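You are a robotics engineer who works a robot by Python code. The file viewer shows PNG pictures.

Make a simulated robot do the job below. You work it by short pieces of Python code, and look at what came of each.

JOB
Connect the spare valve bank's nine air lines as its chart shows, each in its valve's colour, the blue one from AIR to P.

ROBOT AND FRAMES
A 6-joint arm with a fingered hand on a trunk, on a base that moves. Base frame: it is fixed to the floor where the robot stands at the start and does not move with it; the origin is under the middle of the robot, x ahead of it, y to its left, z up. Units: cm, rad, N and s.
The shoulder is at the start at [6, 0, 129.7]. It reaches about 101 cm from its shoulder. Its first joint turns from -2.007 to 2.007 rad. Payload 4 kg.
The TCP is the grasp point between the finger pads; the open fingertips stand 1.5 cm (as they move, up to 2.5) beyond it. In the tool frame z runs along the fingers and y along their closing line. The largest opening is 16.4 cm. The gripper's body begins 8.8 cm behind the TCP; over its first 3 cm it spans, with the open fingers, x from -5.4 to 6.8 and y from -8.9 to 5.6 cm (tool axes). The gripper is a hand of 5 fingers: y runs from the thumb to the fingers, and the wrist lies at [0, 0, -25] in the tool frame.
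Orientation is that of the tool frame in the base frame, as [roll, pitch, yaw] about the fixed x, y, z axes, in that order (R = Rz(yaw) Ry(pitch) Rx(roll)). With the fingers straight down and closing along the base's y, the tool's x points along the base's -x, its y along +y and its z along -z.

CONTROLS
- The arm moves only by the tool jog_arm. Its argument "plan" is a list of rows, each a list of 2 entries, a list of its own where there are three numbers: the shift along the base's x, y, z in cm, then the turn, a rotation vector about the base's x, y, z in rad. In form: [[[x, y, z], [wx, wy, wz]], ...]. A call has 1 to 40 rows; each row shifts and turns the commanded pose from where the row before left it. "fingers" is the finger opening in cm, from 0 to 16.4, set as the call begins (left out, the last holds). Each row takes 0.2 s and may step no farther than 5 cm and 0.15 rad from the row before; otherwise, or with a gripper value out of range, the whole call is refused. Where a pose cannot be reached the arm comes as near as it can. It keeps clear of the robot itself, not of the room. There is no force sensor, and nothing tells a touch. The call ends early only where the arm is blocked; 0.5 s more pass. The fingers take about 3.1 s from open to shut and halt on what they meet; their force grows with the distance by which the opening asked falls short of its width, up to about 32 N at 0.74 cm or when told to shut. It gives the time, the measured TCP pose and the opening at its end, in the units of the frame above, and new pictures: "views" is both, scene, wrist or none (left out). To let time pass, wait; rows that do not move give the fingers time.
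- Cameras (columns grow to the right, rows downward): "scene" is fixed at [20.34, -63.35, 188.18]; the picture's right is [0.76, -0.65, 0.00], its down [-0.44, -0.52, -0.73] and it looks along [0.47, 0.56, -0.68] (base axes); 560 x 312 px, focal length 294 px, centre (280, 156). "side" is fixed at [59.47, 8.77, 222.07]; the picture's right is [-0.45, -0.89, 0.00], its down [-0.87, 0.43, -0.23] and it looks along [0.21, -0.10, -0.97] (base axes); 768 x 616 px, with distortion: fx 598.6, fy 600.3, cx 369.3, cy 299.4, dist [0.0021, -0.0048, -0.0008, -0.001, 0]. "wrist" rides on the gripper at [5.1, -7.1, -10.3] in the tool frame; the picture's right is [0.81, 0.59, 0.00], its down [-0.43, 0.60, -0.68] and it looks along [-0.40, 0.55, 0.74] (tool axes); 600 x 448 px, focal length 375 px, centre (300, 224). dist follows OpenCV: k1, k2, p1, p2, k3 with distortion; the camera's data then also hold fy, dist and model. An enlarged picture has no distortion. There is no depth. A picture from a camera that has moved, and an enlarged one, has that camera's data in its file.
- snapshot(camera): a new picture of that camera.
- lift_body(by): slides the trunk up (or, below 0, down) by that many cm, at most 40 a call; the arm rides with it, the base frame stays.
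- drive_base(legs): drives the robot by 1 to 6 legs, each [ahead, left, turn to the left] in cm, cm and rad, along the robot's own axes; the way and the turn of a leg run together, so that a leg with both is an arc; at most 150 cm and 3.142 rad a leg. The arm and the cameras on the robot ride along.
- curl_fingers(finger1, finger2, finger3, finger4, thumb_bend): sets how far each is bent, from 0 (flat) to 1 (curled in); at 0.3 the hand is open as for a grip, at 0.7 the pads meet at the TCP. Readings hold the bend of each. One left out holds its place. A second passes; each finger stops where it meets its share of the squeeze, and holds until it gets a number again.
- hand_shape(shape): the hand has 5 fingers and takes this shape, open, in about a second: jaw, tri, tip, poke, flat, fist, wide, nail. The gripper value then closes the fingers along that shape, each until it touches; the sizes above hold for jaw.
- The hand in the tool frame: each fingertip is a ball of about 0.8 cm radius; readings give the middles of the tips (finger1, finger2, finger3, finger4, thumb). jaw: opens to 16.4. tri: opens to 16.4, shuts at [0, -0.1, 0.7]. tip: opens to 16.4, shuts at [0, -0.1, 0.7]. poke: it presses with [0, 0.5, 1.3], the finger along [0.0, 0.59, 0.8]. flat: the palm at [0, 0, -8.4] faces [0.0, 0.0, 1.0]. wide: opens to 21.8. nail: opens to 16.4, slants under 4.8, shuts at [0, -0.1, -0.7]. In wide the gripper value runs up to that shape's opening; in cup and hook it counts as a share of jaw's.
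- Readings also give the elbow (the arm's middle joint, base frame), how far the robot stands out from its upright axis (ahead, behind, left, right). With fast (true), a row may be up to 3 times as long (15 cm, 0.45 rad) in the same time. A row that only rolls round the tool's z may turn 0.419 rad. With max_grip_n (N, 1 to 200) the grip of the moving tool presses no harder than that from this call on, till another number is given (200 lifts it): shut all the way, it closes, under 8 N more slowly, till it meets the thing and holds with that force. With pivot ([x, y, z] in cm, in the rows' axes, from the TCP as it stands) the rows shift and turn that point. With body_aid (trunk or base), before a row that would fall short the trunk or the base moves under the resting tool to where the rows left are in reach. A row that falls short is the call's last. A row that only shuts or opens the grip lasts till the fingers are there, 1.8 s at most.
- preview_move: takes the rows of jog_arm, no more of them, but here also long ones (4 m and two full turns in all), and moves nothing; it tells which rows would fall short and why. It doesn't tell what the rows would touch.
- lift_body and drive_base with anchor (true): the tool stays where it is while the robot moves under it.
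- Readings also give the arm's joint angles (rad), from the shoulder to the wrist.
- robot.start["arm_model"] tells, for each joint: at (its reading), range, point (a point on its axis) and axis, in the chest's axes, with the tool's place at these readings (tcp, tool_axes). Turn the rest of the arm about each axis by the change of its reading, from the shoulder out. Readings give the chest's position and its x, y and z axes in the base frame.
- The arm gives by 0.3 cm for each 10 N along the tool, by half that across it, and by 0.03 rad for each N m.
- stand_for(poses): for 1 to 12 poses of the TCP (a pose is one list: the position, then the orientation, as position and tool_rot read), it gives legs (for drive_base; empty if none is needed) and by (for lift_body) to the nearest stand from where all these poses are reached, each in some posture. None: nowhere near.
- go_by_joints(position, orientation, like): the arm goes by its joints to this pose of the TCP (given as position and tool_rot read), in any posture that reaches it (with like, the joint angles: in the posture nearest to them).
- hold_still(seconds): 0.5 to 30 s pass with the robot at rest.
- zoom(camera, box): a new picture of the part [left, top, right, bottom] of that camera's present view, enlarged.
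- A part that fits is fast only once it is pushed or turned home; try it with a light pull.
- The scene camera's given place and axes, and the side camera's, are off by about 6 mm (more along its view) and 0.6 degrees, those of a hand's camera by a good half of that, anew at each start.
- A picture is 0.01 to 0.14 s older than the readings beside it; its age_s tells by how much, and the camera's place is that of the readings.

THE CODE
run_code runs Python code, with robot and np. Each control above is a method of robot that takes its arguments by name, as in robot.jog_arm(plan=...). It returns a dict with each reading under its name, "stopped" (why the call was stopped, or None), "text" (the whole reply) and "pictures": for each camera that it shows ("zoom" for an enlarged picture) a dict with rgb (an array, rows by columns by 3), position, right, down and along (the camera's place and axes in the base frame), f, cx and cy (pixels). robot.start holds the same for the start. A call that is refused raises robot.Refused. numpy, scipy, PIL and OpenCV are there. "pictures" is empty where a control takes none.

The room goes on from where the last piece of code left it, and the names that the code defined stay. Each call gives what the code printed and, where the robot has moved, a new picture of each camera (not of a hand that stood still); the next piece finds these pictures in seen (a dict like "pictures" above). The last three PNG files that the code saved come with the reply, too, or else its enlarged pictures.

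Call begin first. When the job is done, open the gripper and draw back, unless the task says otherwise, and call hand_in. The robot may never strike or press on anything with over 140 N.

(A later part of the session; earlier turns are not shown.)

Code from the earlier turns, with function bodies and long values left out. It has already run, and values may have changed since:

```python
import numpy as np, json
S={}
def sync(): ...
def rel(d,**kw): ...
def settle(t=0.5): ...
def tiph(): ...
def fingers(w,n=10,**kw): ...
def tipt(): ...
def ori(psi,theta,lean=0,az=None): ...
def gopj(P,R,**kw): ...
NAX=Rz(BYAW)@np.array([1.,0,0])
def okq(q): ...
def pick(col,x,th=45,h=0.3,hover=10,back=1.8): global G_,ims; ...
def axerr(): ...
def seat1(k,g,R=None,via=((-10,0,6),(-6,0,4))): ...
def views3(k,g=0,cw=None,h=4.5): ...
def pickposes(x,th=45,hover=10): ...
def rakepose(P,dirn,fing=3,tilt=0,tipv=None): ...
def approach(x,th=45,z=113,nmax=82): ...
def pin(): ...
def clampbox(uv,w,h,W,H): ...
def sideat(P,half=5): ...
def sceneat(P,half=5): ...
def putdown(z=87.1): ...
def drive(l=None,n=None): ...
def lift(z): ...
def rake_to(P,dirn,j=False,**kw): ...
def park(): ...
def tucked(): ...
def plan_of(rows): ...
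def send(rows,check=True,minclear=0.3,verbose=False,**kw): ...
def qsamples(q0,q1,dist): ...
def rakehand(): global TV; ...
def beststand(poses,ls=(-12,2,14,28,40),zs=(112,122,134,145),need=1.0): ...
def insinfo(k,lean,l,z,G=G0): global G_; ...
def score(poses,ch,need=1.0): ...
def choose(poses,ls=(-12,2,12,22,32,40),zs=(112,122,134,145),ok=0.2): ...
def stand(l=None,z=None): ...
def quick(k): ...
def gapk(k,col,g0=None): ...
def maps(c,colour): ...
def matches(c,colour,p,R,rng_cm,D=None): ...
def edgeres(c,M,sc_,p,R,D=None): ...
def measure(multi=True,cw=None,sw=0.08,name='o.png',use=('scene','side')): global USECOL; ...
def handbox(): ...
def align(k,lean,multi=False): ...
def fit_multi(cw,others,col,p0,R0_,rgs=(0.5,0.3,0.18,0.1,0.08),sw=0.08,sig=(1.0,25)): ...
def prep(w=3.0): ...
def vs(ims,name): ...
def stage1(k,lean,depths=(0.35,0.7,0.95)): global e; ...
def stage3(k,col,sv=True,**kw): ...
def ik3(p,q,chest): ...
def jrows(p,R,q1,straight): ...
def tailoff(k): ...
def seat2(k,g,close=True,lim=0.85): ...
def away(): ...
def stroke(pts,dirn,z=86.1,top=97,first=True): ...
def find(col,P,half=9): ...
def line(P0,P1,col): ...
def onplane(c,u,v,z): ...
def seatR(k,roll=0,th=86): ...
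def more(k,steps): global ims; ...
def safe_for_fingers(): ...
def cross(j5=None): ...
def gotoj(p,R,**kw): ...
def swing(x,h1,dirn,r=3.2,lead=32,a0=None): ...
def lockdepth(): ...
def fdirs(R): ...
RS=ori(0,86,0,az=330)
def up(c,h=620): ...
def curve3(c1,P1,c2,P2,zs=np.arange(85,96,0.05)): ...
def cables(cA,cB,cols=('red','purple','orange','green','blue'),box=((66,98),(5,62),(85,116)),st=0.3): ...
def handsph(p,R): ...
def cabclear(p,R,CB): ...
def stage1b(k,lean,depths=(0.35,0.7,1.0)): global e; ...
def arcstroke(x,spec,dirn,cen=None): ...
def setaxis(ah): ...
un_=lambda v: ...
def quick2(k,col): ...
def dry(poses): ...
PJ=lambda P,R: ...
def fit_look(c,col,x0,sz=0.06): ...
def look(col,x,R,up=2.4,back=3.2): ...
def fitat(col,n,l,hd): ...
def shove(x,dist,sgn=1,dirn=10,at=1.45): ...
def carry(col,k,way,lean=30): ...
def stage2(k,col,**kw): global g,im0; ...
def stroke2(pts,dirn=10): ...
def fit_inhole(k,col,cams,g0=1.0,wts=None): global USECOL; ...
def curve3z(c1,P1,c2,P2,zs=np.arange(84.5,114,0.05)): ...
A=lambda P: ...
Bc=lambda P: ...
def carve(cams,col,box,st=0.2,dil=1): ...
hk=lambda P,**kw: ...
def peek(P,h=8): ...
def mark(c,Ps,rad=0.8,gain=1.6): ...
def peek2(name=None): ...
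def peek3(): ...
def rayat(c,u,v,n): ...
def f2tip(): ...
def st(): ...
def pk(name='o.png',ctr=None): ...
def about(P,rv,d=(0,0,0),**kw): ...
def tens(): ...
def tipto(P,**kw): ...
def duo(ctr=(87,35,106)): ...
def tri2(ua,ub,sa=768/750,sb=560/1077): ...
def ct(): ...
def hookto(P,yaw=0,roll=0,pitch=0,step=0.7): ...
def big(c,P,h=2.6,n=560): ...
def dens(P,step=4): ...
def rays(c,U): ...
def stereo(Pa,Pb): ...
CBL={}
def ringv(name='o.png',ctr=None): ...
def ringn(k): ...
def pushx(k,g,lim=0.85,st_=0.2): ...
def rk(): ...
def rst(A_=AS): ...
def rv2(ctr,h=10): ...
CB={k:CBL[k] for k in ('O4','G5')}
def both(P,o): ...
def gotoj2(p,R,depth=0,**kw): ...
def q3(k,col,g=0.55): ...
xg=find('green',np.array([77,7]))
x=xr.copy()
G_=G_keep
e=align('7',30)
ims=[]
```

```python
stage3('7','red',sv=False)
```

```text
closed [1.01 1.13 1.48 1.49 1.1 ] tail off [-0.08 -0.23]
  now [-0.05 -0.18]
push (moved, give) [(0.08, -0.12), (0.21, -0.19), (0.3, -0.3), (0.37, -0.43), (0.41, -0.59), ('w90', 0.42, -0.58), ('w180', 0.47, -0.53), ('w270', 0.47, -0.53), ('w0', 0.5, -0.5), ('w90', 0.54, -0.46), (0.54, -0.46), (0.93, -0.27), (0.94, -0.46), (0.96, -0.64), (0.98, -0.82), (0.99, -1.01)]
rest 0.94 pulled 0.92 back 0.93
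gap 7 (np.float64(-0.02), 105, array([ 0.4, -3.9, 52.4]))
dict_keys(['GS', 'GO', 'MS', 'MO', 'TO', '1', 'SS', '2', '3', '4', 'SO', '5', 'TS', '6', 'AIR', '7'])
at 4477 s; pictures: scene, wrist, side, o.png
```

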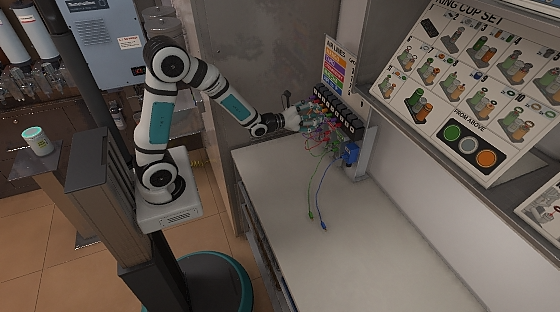

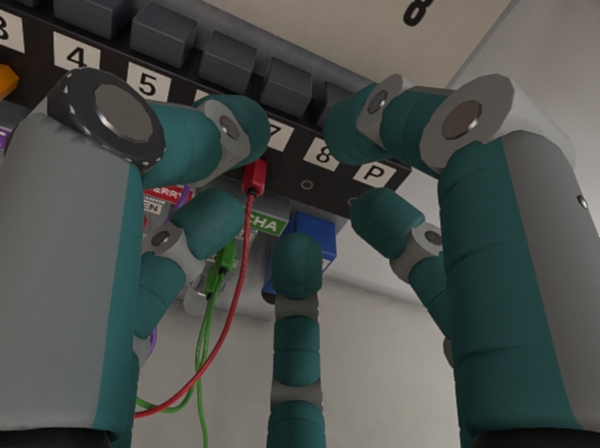

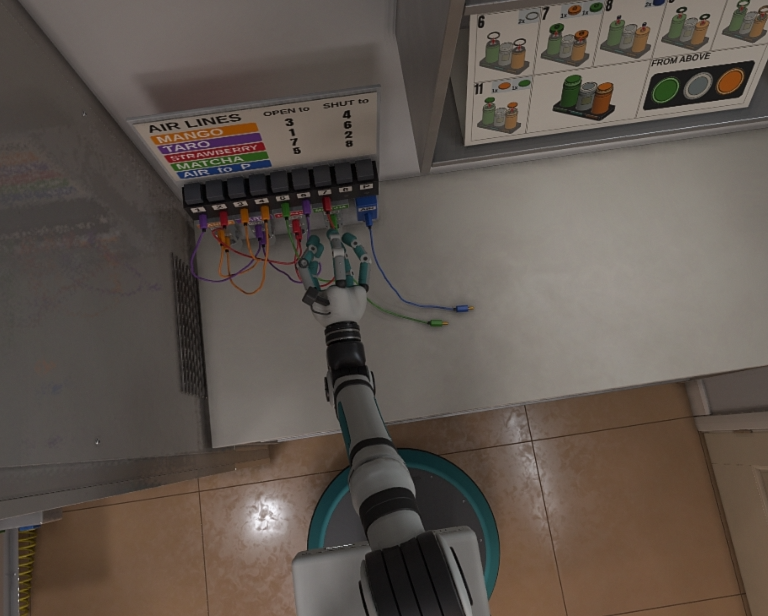

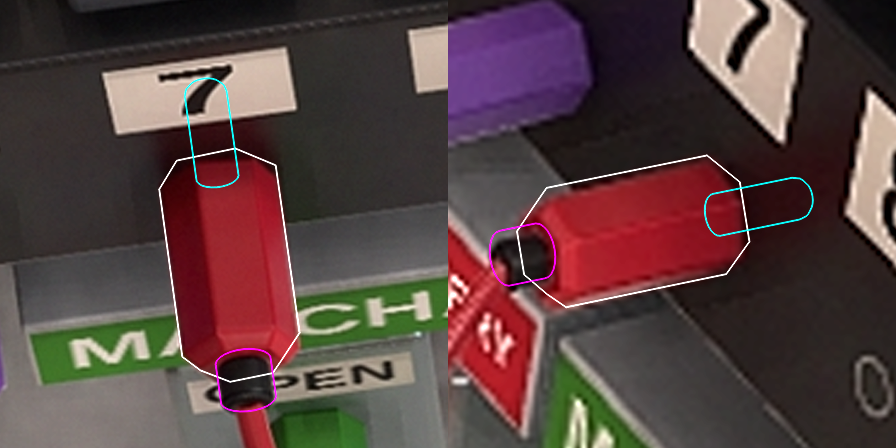

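```python
gopj([83,20,120],ori(-10,60,0),spin=True);print(S['q'])
gopj([79,8,119],ori(-40,30,5),spin=True);print(S['q'])
prep(3.0);settle();sync()
x=find('green',np.array([78,7.5]))
CB={'blue':np.array([[97.4,21.5,101.6],[94.5,21.2,100],[92,20.5,98],[90,19.3,95.5],[88,18,93],[86.5,17,90.5],[85,16,88],[83,13,85.2]]),'G5':CBL['G5'],'red':np.array([[86,31,101],[86.5,29,102],[88,28.5,104.5],[90,29,107.5]])}
print([cabclear(p,R,CB) for p,R in pickposes(x,hover=8)])
for P,o in [([74,11,104],(-95,45,5)),([78,9,86],(-95,45,5)),([78,12,96],(-80,45,5)),([80,16,104],(-52,45,5)),([84,19,112],(-26,45,8))]: both(P,o)
print(S['q'])
```

```text
[-0.024 -0.024  0.     2.327  0.712 -0.26   0.67 ]
[ 0.199  0.054  0.     2.021 -0.311  0.588  2.005]
f1[-1.26, 0.91, -2.64] f2[1.83, 1.23, -0.76] f3[-0.75, 2.16, -0.7] f4[2.26, 0.07, -5.08] th[-0.67, -2.22, -0.63] [0.89, 0.69, 0.68, 1.0, 0.57]
[]
Traceback (most recent call last):
  File "code387", line 4, in <module>
    x=find('green',np.array([78,7.5]))
  File "code153", line 6, in find
    out.sort(key=lambda o:o[0]);print([(o[1][[0,1,3]].round(1),o[2]) for o in out]);return out[0][1]
                                                                                           ~~~^^^
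IndexError: list index out of range
at 4501 s; pictures: scene, wrist, side, 5412_zoom.png
```

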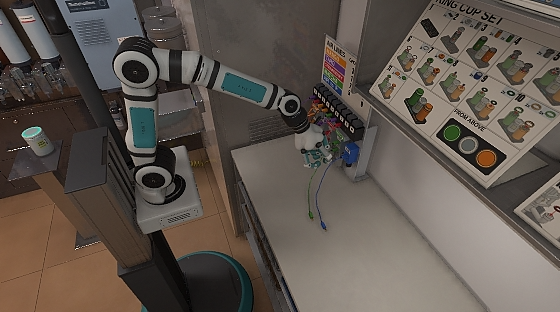

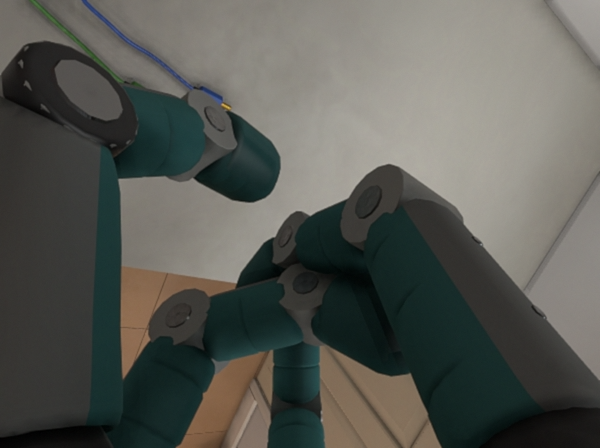

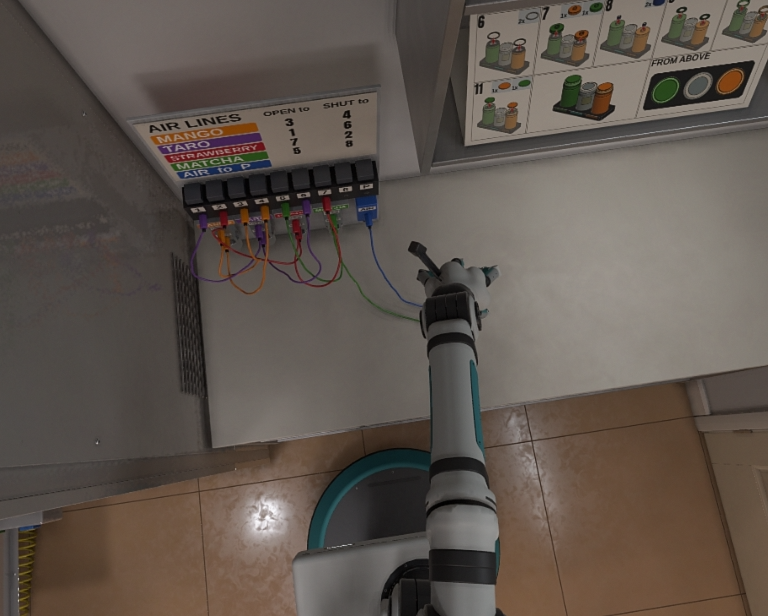

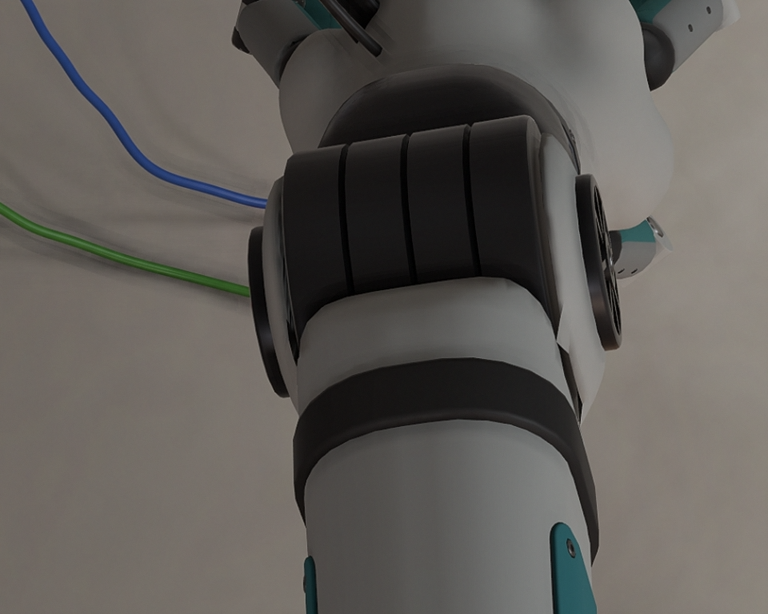

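```python
x=xg.copy()
CB={'blue':np.array([[97.4,21.5,101.6],[94.5,21.2,100],[92,20.5,98],[90,19.3,95.5],[88,18,93],[86.5,17,90.5],[85,16,88],[83,13,85.2]]),'G5':CBL['G5'],'red':np.array([[86,31,101],[86.5,29,102],[88,28.5,104.5],[90,29,107.5]])}
cc=[cabclear(p,R,CB) for p,R in pickposes(x,hover=8)];print(cc)
for P,o in [([74,11,104],(-95,45,5)),([78,9,86],(-95,45,5)),([78,12,96],(-80,45,5)),([80,16,104],(-52,45,5)),([84,19,112],(-26,45,8))]: both(P,o)
assert min(v[0] for c_ in cc for v in c_.values())>0.8
cross(1.75);gopj([75,10,110],ori(-65,45,5));print(S['q'])
approach(x,z=104,nmax=74);print(S['q'])
pick('green',x,h=0.37,side=0,hover=8,back=1.75)
```

```text
[{'blue': (1.9, 'thumb'), 'G5': (4.4, 'wrist'), 'red': (3.0, 'wrist')}, {'blue': (4.4, 'thumb'), 'G5': (5.5, 'wrist'), 'red': (5.9, 'wrist')}]
[74, 11, 104] (-95, 45, 5) [-0.95  1.04 -2.55] [ 2.19 -1.04  0.6 ] True True
[78, 9, 86] (-95, 45, 5) [-1.12  0.9  -2.32] [ 2.02 -0.9   0.82] True True
[78, 12, 96] (-80, 45, 5) [-1.22  0.85 -2.45] [ 1.92 -0.85  0.69] True True
[80, 16, 104] (-52, 45, 5) [-1.48  0.63 -2.65] [ 1.66 -0.63  0.49] True True
[84, 19, 112] (-26, 45, 8) [-1.53  0.25 -3.04] [ 1.61 -0.25  0.1 ] False True
crossed [ 1.726 -0.14  -0.028]
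[-0.061  0.192  0.     2.239  1.897 -0.742  0.339]
[-0.127  0.487  0.     1.99   2.199 -1.063  0.606]
look [ 78.08   7.44  85.61 -99.53   1.5    3.94] (117, 0.006)
down [-0.04  0.08  0.02] f1[-1.18, 0.87, -2.79] f2[1.83, 1.23, -0.76] f3[-0.56, 2.05, -0.8] f4[2.18, 0.09, -5.22] th[-0.67, -2.22, -0.63]
closed f1[-1.11, 0.89, -2.76] f2[1.24, 0.89, -0.13] f3[-0.24, 1.61, -0.02] f4[2.3, 0.08, -5.12] th[-0.21, -0.69, 0.09]
lifted f1[-1.11, 0.89, -2.76] f2[0.9, 0.66, -0.12] f3[-0.3, 1.87, 0.11] f4[2.3, 0.08, -5.12] th[-0.14, -0.36, 0.11]
measure: face [77.38  7.02 89.86] axis [-0.115 -0.992 -0.059] | hand [0.56 0.78 1.88] [0.66 0.02 0.75] alpha 41 [87, 86, 46] [-0.05  0.07 -0.04]
at 4525 s; pictures: scene, wrist, side, look.png, o.png
```

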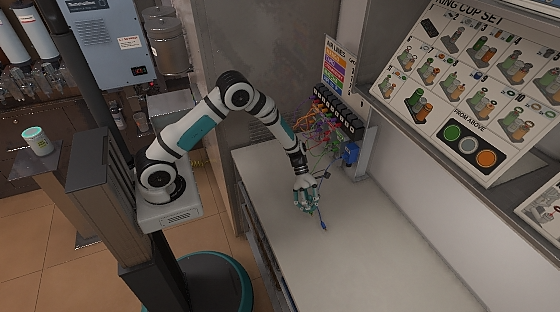

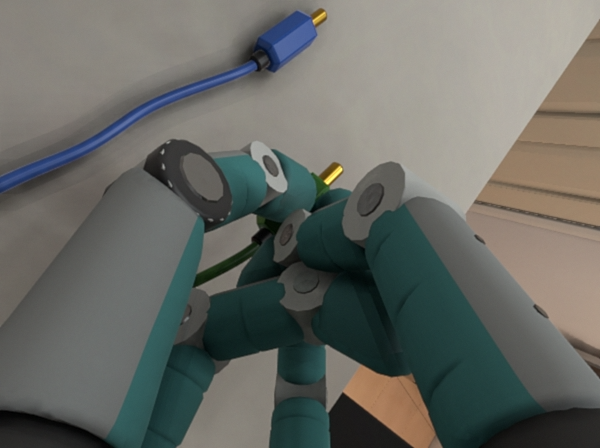

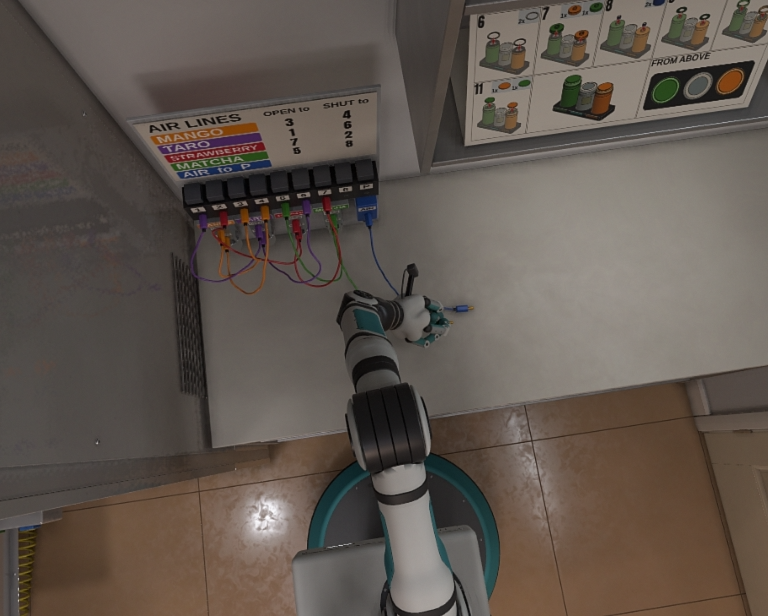

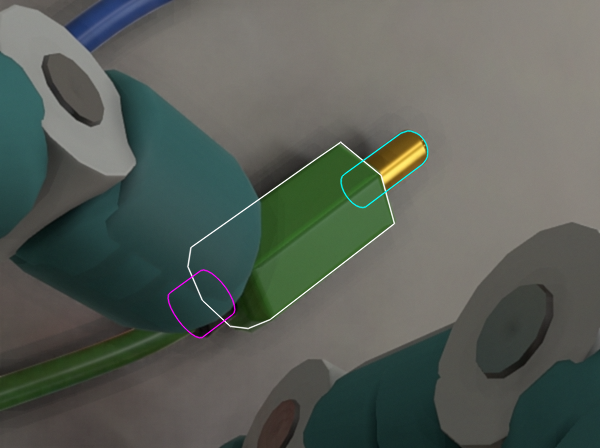

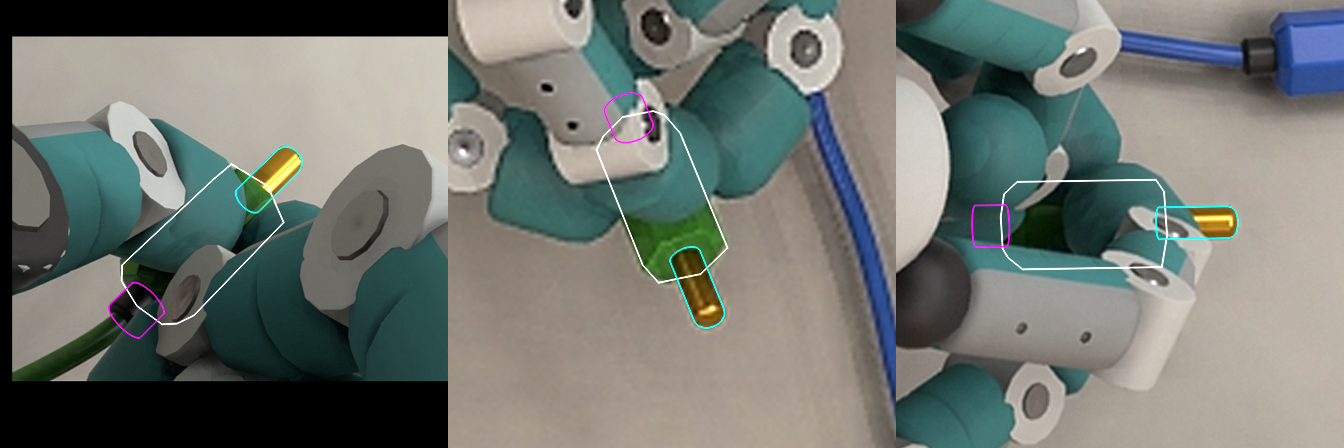

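```python
carry('green','8',[([77,11,96],(-80,45,5)),([80,15,104],(-52,45,5)),([84,20,112],(-27,45,8))])
e=align('8',30);print(e.round(2),axerr().round(1),tiph())
a=np.hstack(G_['ims']);cB=sceneat(np.array([90,27,104.]),11);cA=sideat(np.array([90,27,104.]),11)
vs([a[40:400],np.hstack([up(cB,400),up(cA,400)])],'o.png')
```

```text
[-0.108  0.641  0.     2.019  1.892 -0.838  0.721]
[-0.117  0.375  0.     2.182  1.648 -0.62   0.487]
[-0.073  0.176  0.     2.19   1.642 -0.293  0.106]
measure: face [ 85.52  18.24 111.21] axis [ 0.883 -0.467 -0.034] | hand [0.58 0.78 1.87] [0.68 0.02 0.73] alpha 43 [85, 101, 40] [-0.13  0.02  0.05]
dep 13.7798761041515
f1[-1.11, 0.89, -2.76] f2[1.01, 0.71, -0.23] f3[-0.3, 1.87, 0.11] f4[2.3, 0.08, -5.12] th[-0.14, -0.36, 0.11]
measure: face [ 92.25  24.55 113.83] axis [ 1.    -0.003  0.007] | hand [0.6  0.79 1.86] [0.69 0.01 0.73] alpha 43 [86, 0, 77] [-0.11  0.06 -0.05]
[ 0.136  0.293  0.     2.032  1.66   0.45  -0.124] f1[-1.11, 0.89, -2.76] f2[1.01, 0.71, -0.23] f3[-0.3, 1.87, 0.11] f4[2.3, 0.08, -5.12] th[-0.14, -0.36, 0.11]
holes ['8'] [-0.04  0.01 -0.04] 0.1
measure: face [ 95.24  25.51 112.72] axis [ 1.    -0.002  0.005] | hand [0.59 0.78 1.86] [0.69 0.01 0.73] alpha 43 [87, 0, 58] [-0.06  0.01 -0.03]
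  tip-hole [-4.17 -0.02 -0.13]
holes ['8'] [-0.05 -0.01 -0.03] 0.1
measure: face [ 97.86  25.61 112.97] axis [1.    0.01  0.002] | hand [0.6  0.78 1.86] [0.69 0.01 0.72] alpha 44 [85, 0, 54] [-0.04  0.02 -0.03]
  tip-hole [-1.54  0.09  0.11]
no holes
measure: face [ 98.96  25.42 112.88] axis [ 1.    -0.002  0.004] | hand [0.6  0.79 1.85] [0.69 0.01 0.72] alpha 44 [65, 0, 43] [-0.05 -0.02 -0.02]
  tip-hole [-0.45 -0.11  0.03]
axis err [-0.   0.2  0.3] [0.103 0.459 0.    1.801 1.52  0.424 0.052]
[-0.45 -0.11  0.03] [-0.   0.2  0.3] f1[-1.11, 0.89, -2.76] f2[1.01, 0.71, -0.23] f3[-0.3, 1.87, 0.11] f4[2.3, 0.08, -5.12] th[-0.14, -0.36, 0.11]
at 4538 s; pictures: scene, wrist, side, o.png
```

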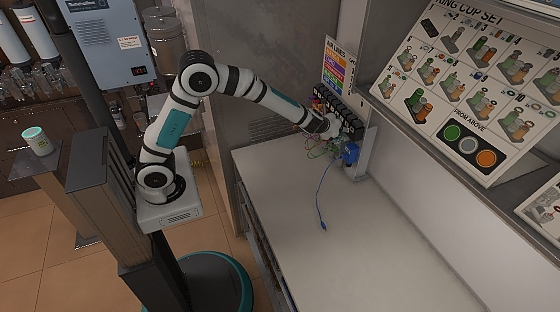

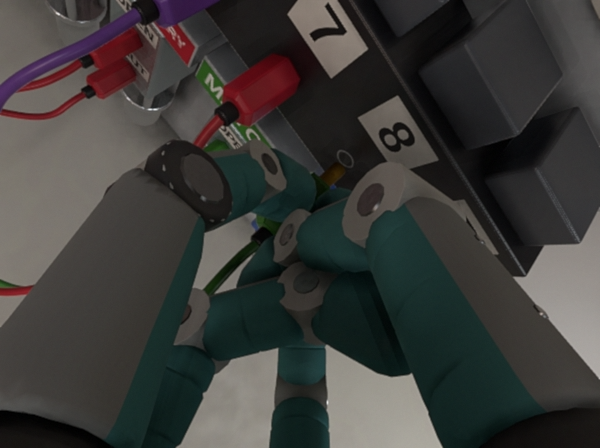

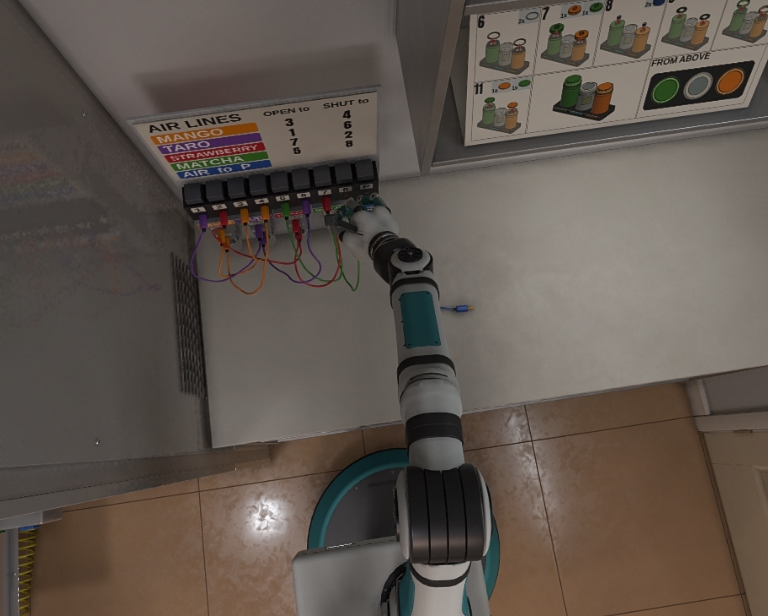

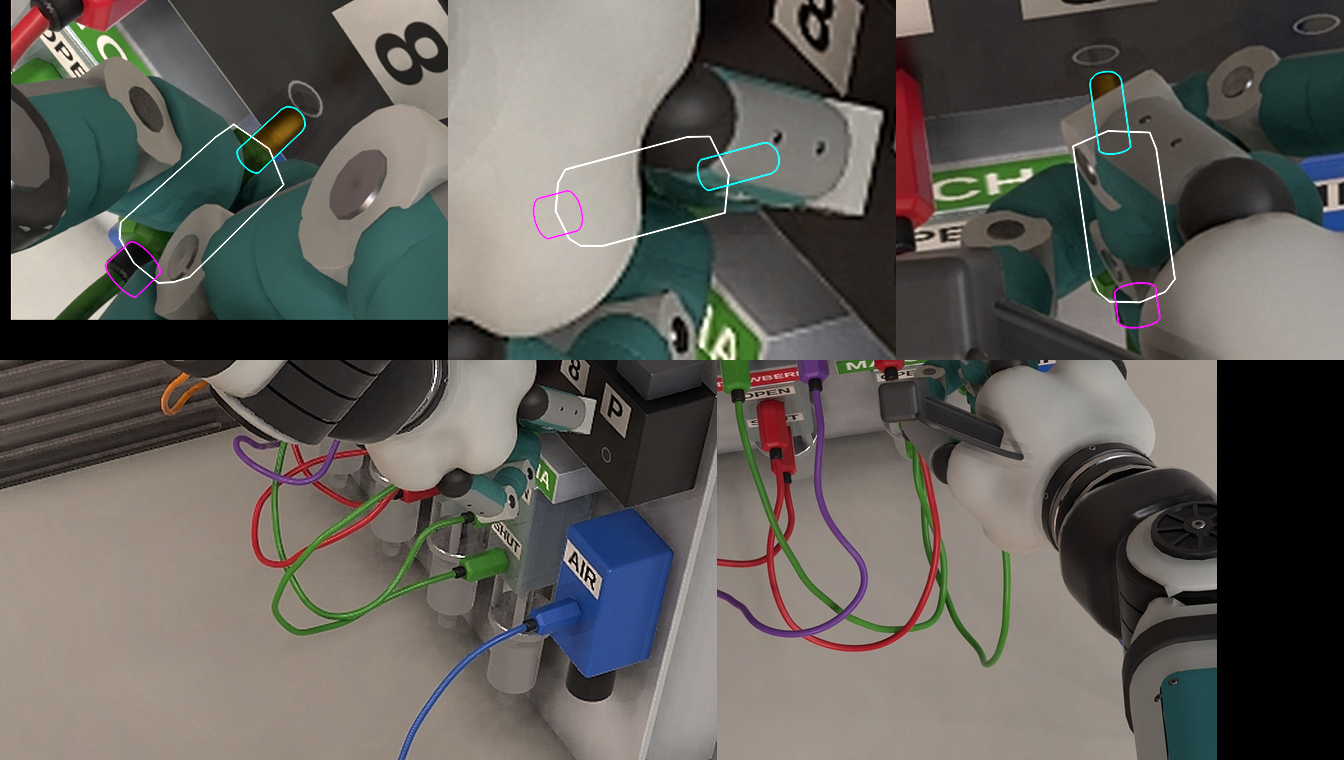

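```python
import inspect
rel([0,-e[1],-e[2]]); rel(NAX*(0.35-e[0]),step=0.25); a=q3('8','green',1.05); rel(NAX*0.3,step=0.15); b=q3('8','green',0.75); vs([a,b],'o.png')
```

```text
dev [-0.03 -0.05  0.02]  f2[1.01, 0.71, -0.23] f3[-0.3, 1.87, 0.11] f4 ] th[-0.14, -0.36, 0.11] hand depth [ 0.37 -0.04  0.04]
dev [-0.09  0.06  0.01]  f2[1.01, 0.71, -0.23] f3[-0.3, 1.87, 0.11] f4 ] th[-0.14, -0.36, 0.11] hand depth [0.61 0.07 0.03]
at 4541 s; pictures: scene, wrist, side, o.png
```

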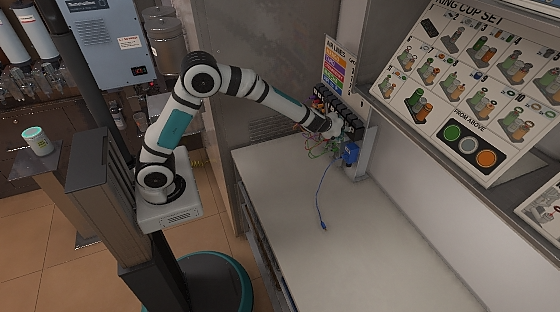

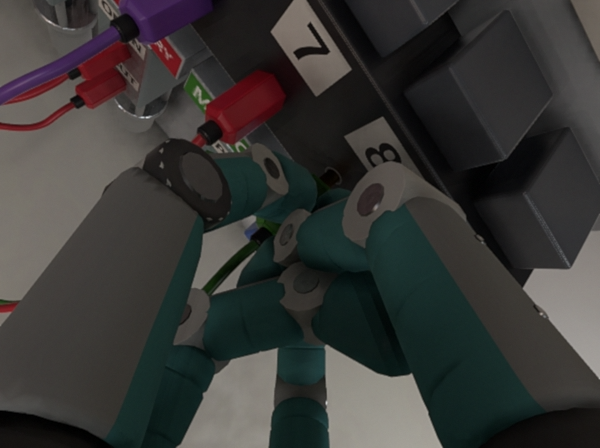

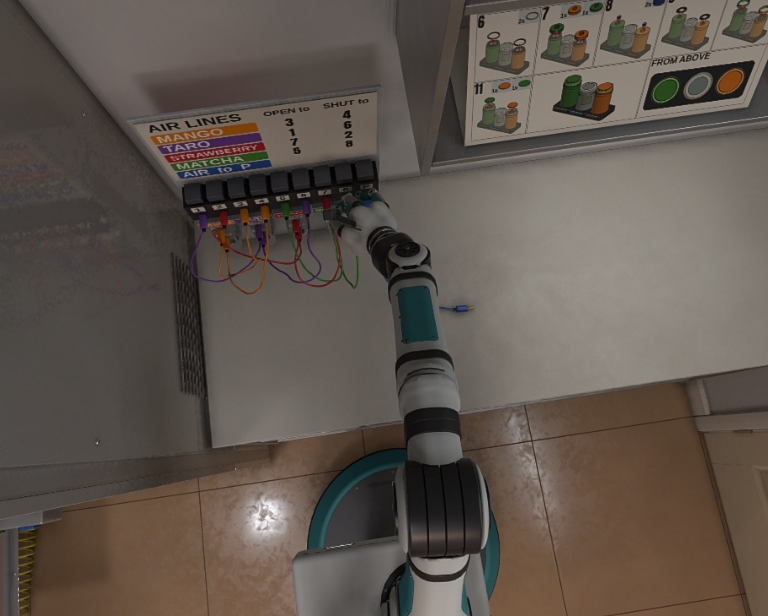

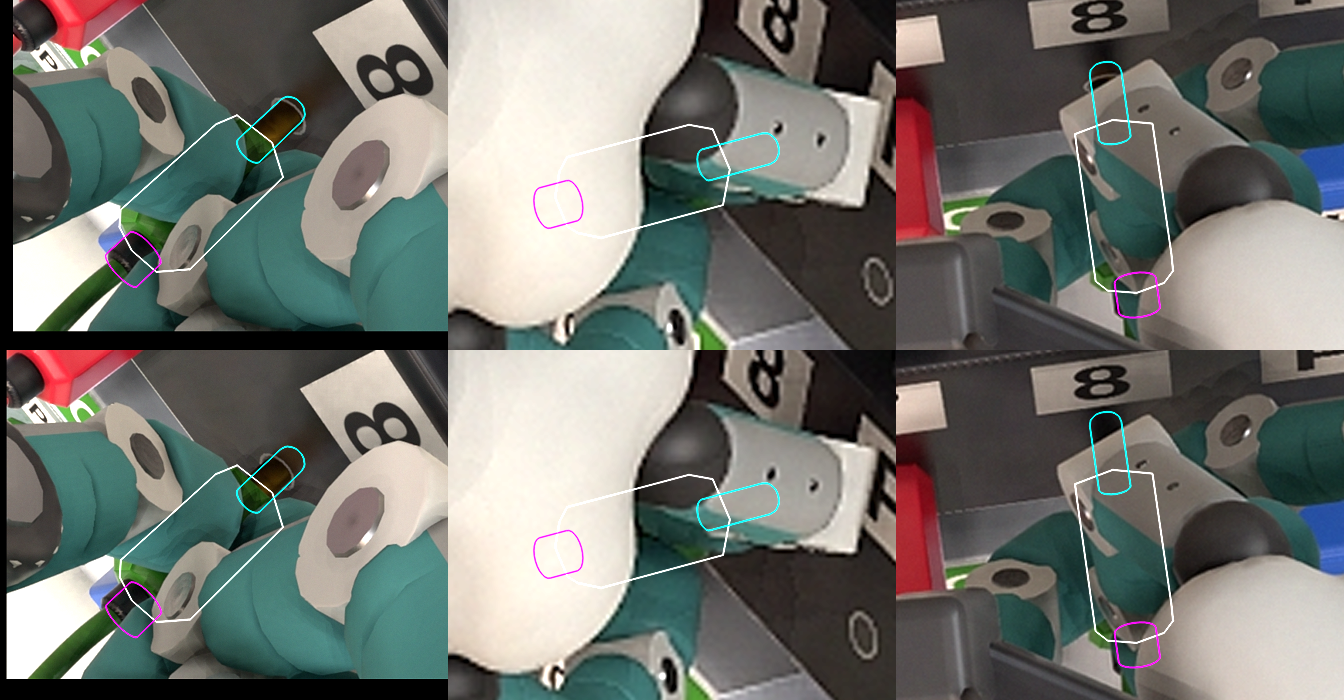

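```python
rel(NAX*0.25,step=0.13); b=q3('8','green',0.55); vs([b],'o.png')
```

```text
dev [-0.09  0.03  0.05]  f2[1.01, 0.71, -0.23] f3[-0.3, 1.87, 0.11] f4 ] th[-0.14, -0.36, 0.11] hand depth [0.86 0.05 0.06]
at 4541 s; pictures: scene, wrist, side, o.png
```

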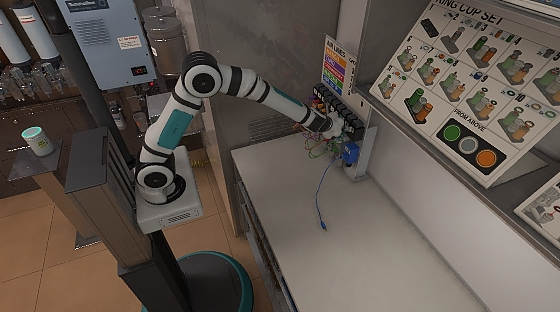

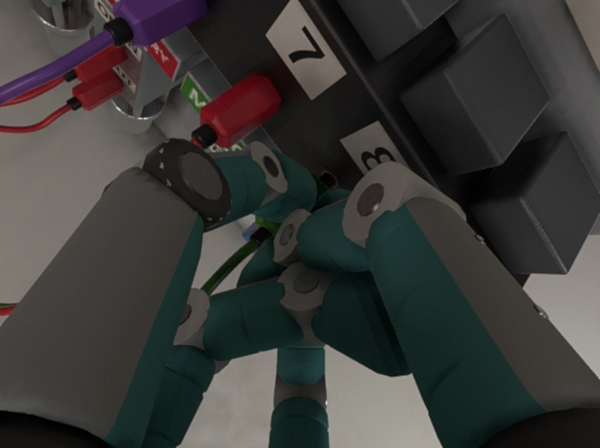

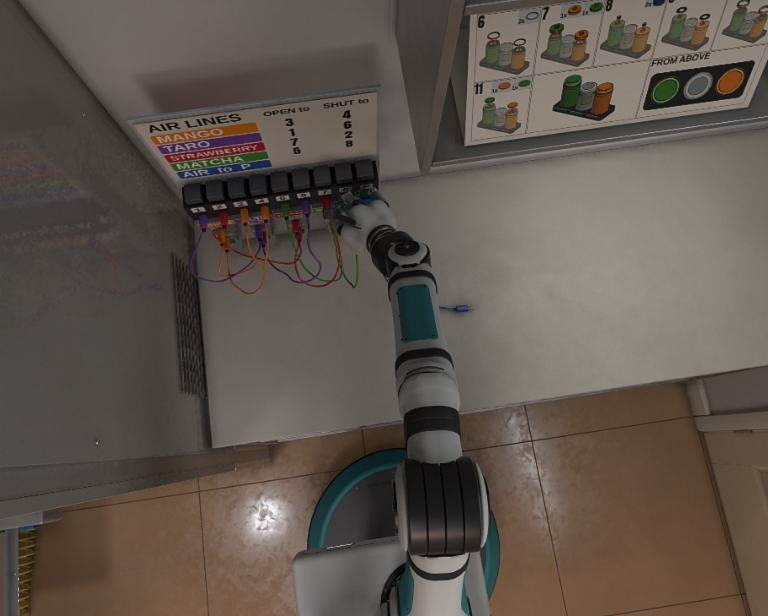

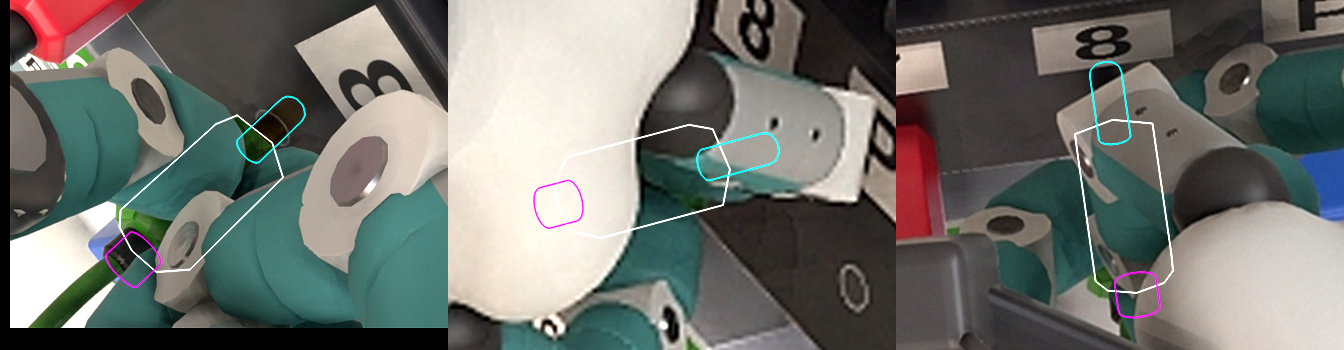

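```python
rel([0,-0.12,-0.03]); settle(); b=q3('8','green',0.55); vs([b],'o.png')
```

```text
dev [-0.05  0.01  0.04]  f2[1.01, 0.71, -0.23] f3[-0.3, 1.87, 0.11] f4 ] th[-0.14, -0.36, 0.11] hand depth [ 0.9  -0.09  0.03]
at 4542 s; pictures: scene, wrist, side, o.png
```

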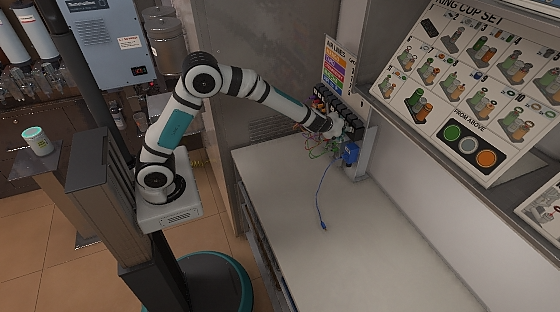

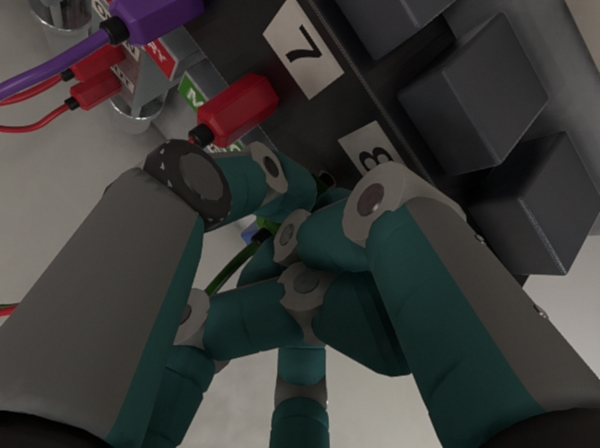

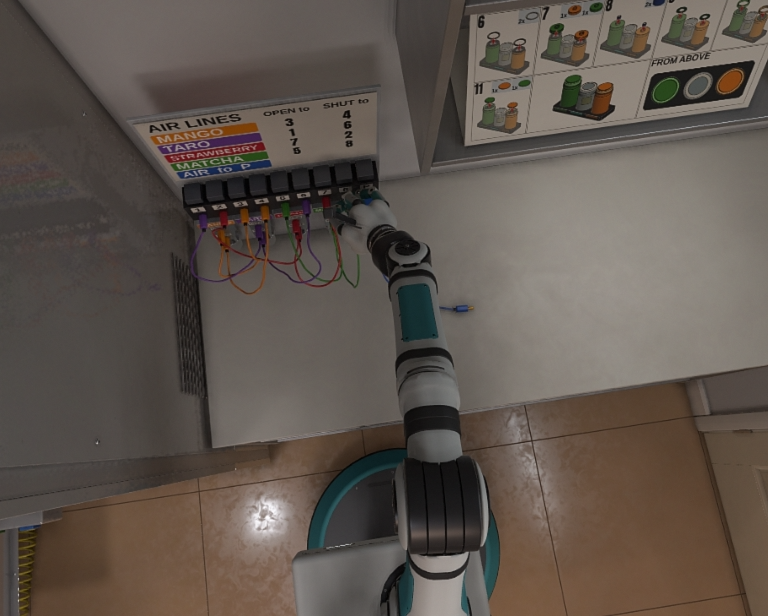

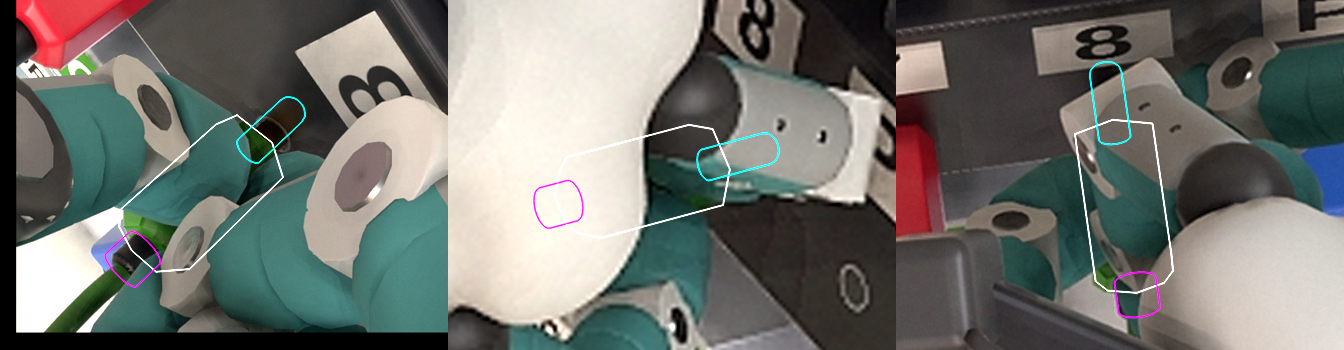

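```python
stage2('8','green',R=RS)
```

```text
f1[-1.19, 0.87, -2.6] f2[1.77, 1.24, 0.3] f3[-0.86, 2.56, 0.52] f4[2.3, 0.08, -5.12] th[-0.77, -2.3, 0.46] [-0.07  0.12  0.03]
gap 8 (np.float64(0.62), 109, array([-0. , -0.3, 29.3]))
no holes
ring [-5.44 -0.04 -0.06] [-0.066  0.567  0.     2.128  0.082 -1.054  2.061]
no holes
ring [-2.5   0.01 -0.  ] [-0.01  0.08 -0.15] f1[2.61, -0.91, 0.64] f2[1.62, 2.23, 0.59] f3[-1.61, 2.23, 0.52] f4[-2.59, -0.83, 0.72] th[-0.05, -2.8, 0.67]
at 4569 s; pictures: scene, wrist, side, o.png
```

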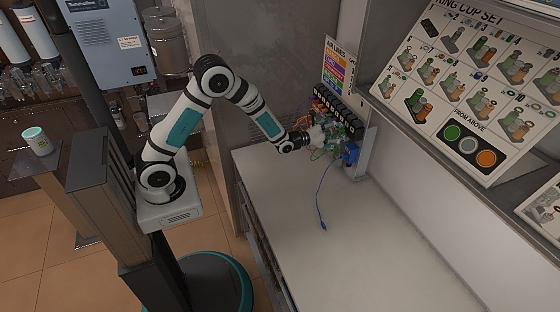

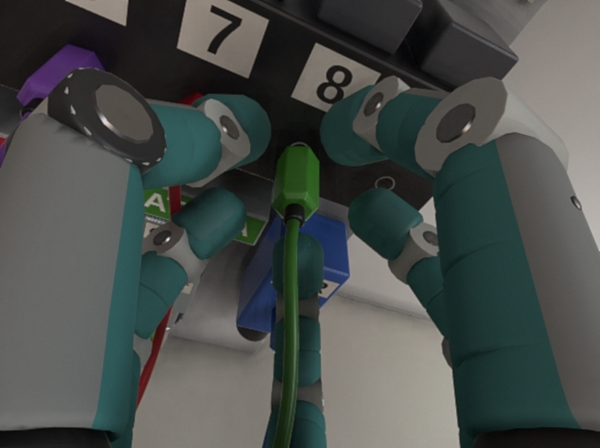

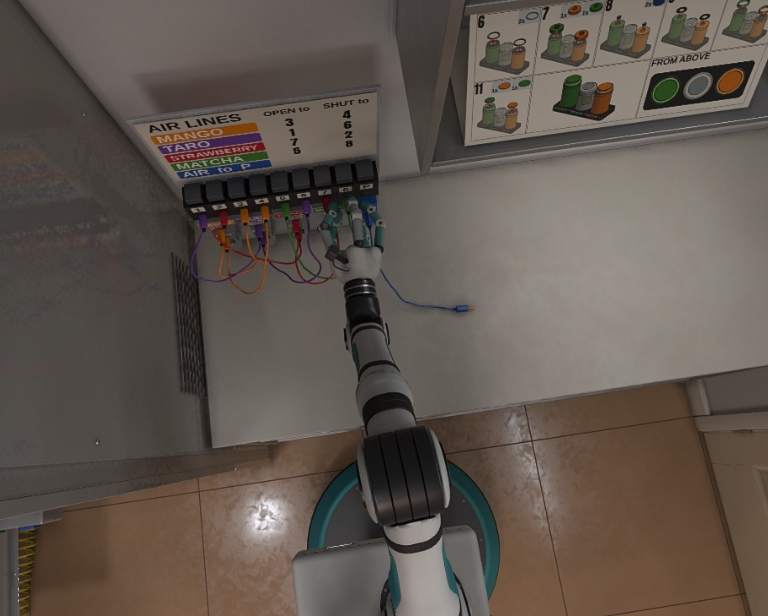

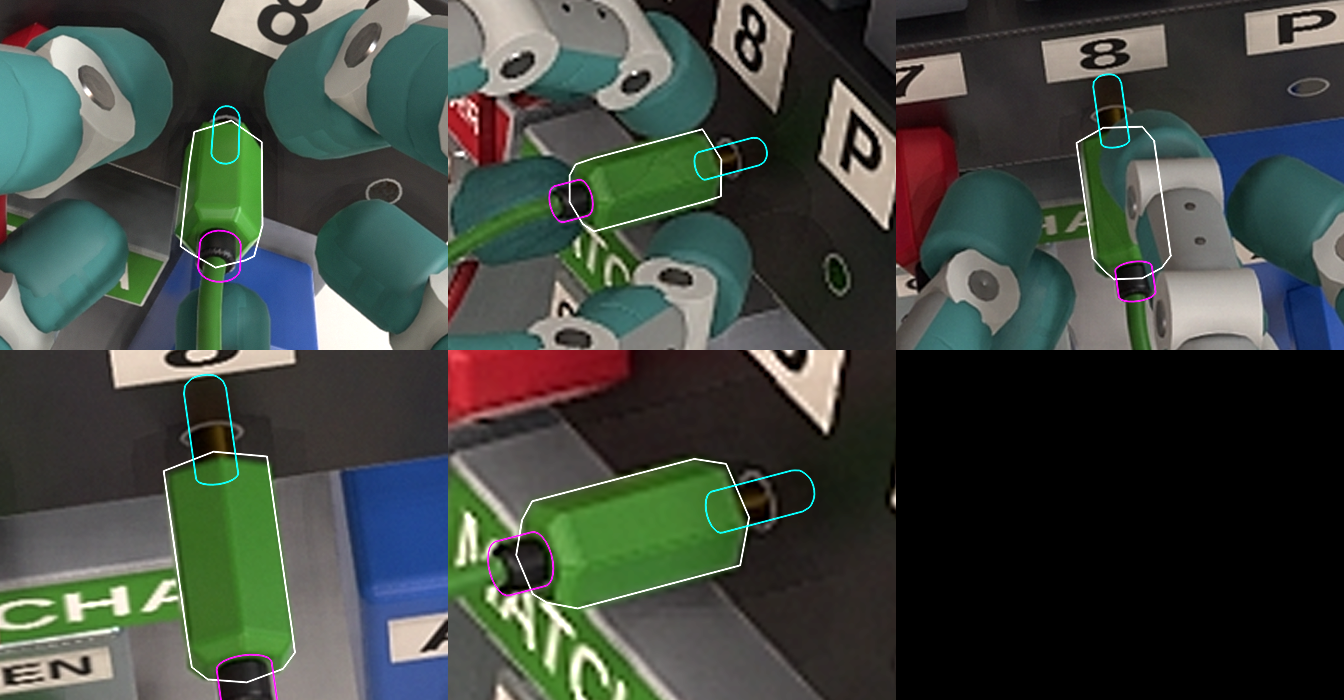

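```python
stage3('8','green',sv=False)
```

```text
closed [1.02 1.39 1.43 1.13 0.88] tail off [-0.17 -0.27]
  now [-0.06 -0.05]
push (moved, give) [(0.01, -0.19), (0.21, -0.19), (0.41, -0.19), (0.45, -0.35), (0.58, -0.42), (0.62, -0.58), (0.69, -0.71), (0.65, -0.95)]
rest 0.59 pulled 0.65 back 0.66
gap 8 (np.float64(0.52), 113, array([-1.2,  1. , 26.2]))
dict_keys(['GS', 'GO', 'MS', 'MO', 'TO', '1', 'SS', '2', '3', '4', 'SO', '5', 'TS', '6', 'AIR', '7'])
at 4590 s; pictures: scene, wrist, side, o.png
```

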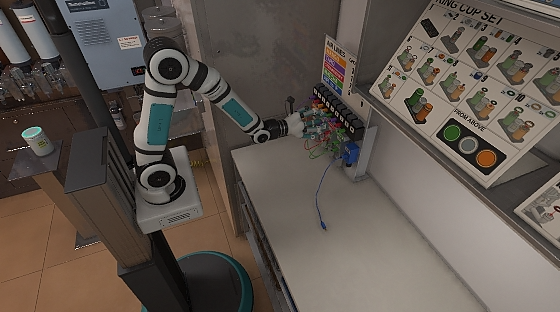

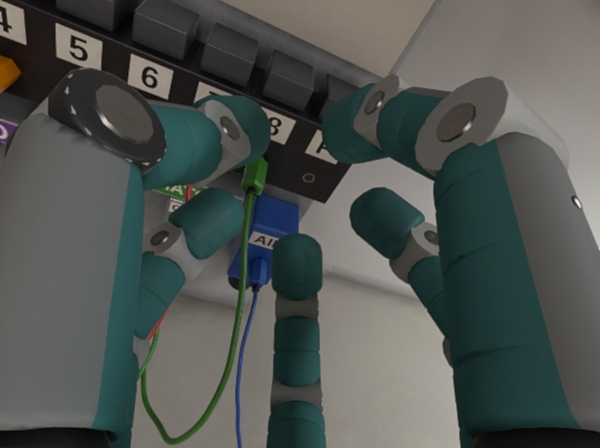

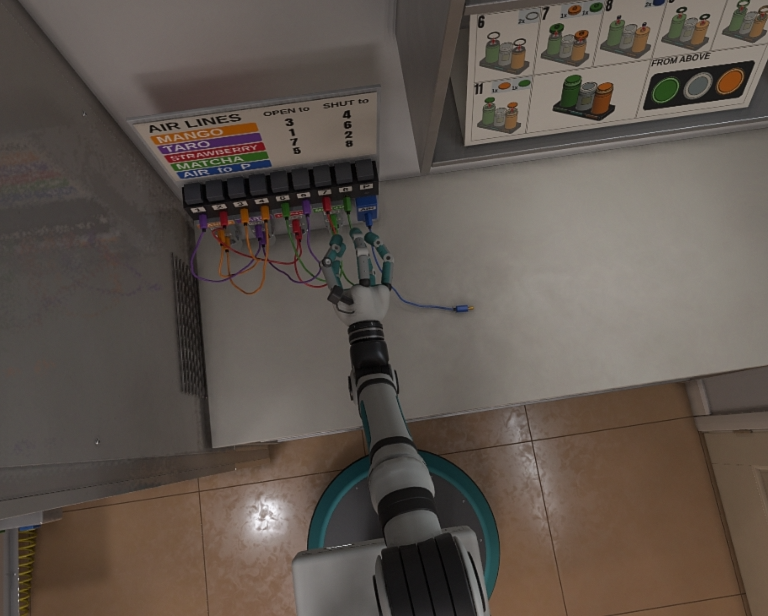

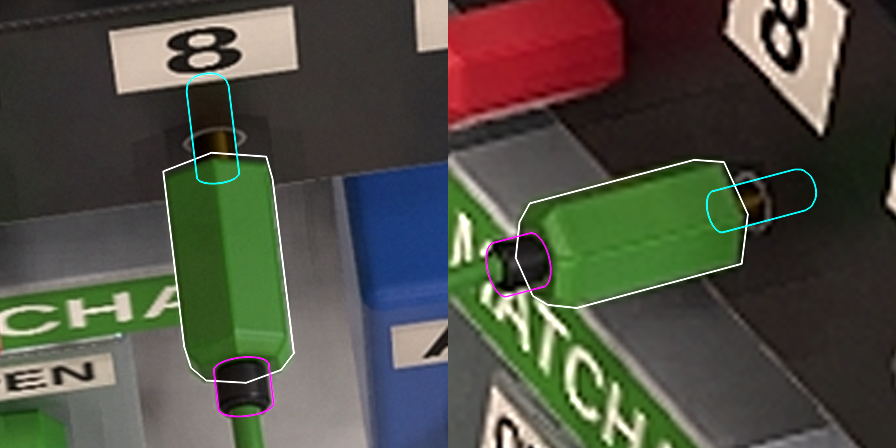

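```python
g=(0.52,113,None)
e,cw=seat1('8',g[0],R=RS); vs([np.hstack(views3('8',g[0]))[50:400]],'o.png')
```

```text
no holes
ring [-5.32  0.   -0.  ] [-0.068  0.569  0.     2.122  0.084 -1.051  2.061]
no holes
ring [-2.47 -0.02 -0.04] [ 0.06 -0.06  0.03] f1[2.76, -0.89, 0.71] f2[1.71, 2.26, 0.72] f3[-1.64, 2.32, 0.7] f4[-2.69, -0.89, 0.74] th[0.0, -2.81, 0.72]
at 4596 s; pictures: scene, wrist, side, o.png
```

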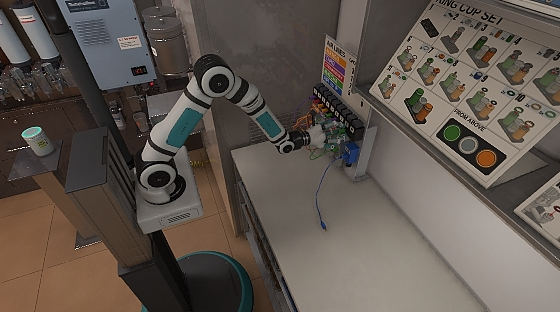

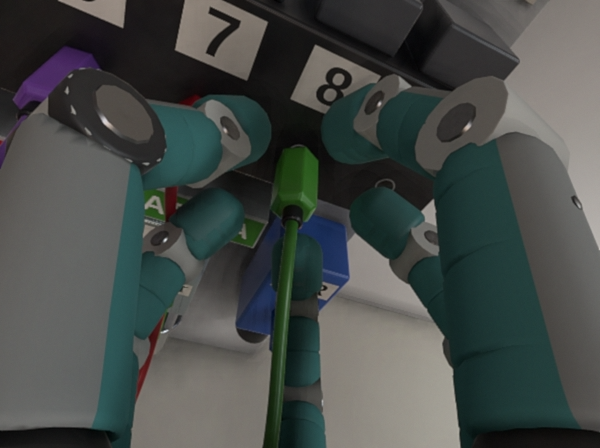

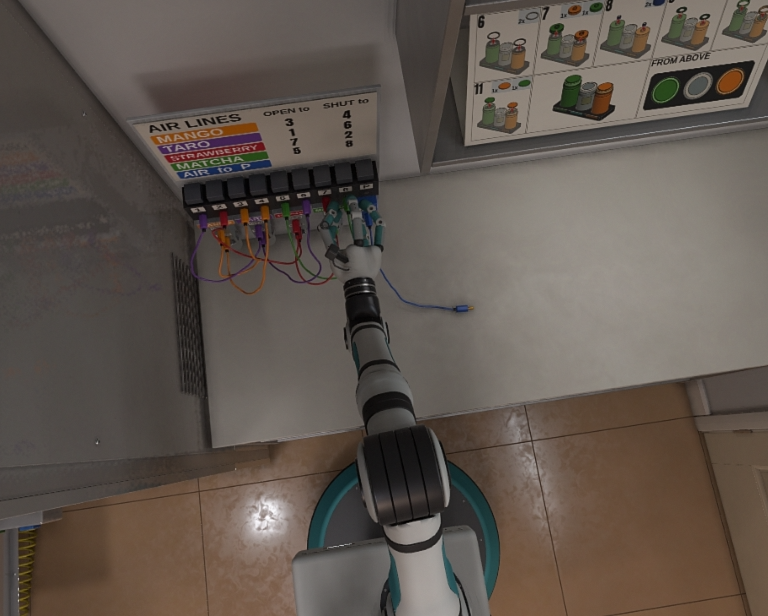

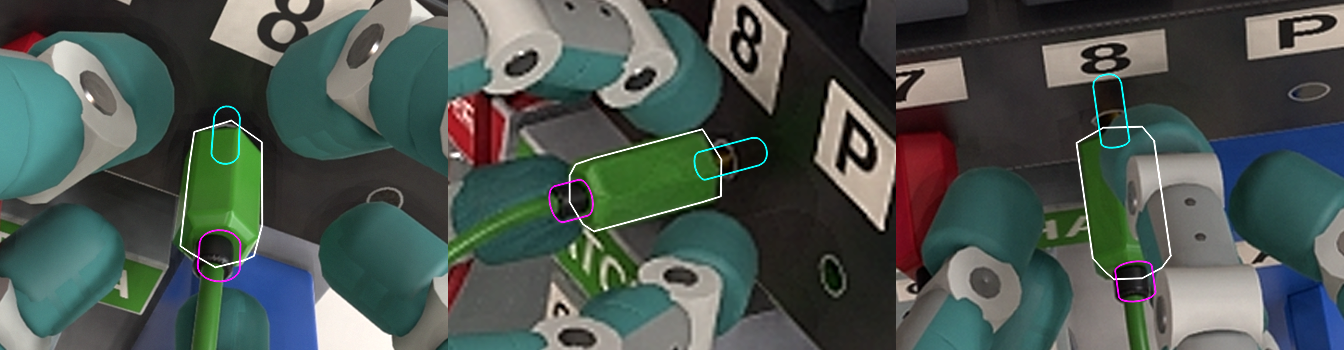

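```python
fingers(0,10,max_grip_n=200);T=np.array(S['r']['fingertips']);print(np.hypot(T[:,0],T[:,1]).round(2),tailoff('8'),tipt(),ringn('8'),(S['p']-S['cp']).round(2))
vs([np.hstack(views3('8',g[0]))[50:400]],'o.png')
```

```text
[1.08 1.03 1.25 1.39 1.02] (array([ 0.112, -0.203]), array([-0.17 ,  0.023,  1.151])) f1[1.02, -0.36, 0.63] f2[0.55, 0.87, 0.56] f3[-0.72, 1.02, 0.69] f4[-1.36, -0.3, 0.71] th[-0.01, -1.02, 0.57] -2.287942071291752 [ 0.14  0.05 -0.05]
at 4600 s; pictures: scene, wrist, side, o.png
```

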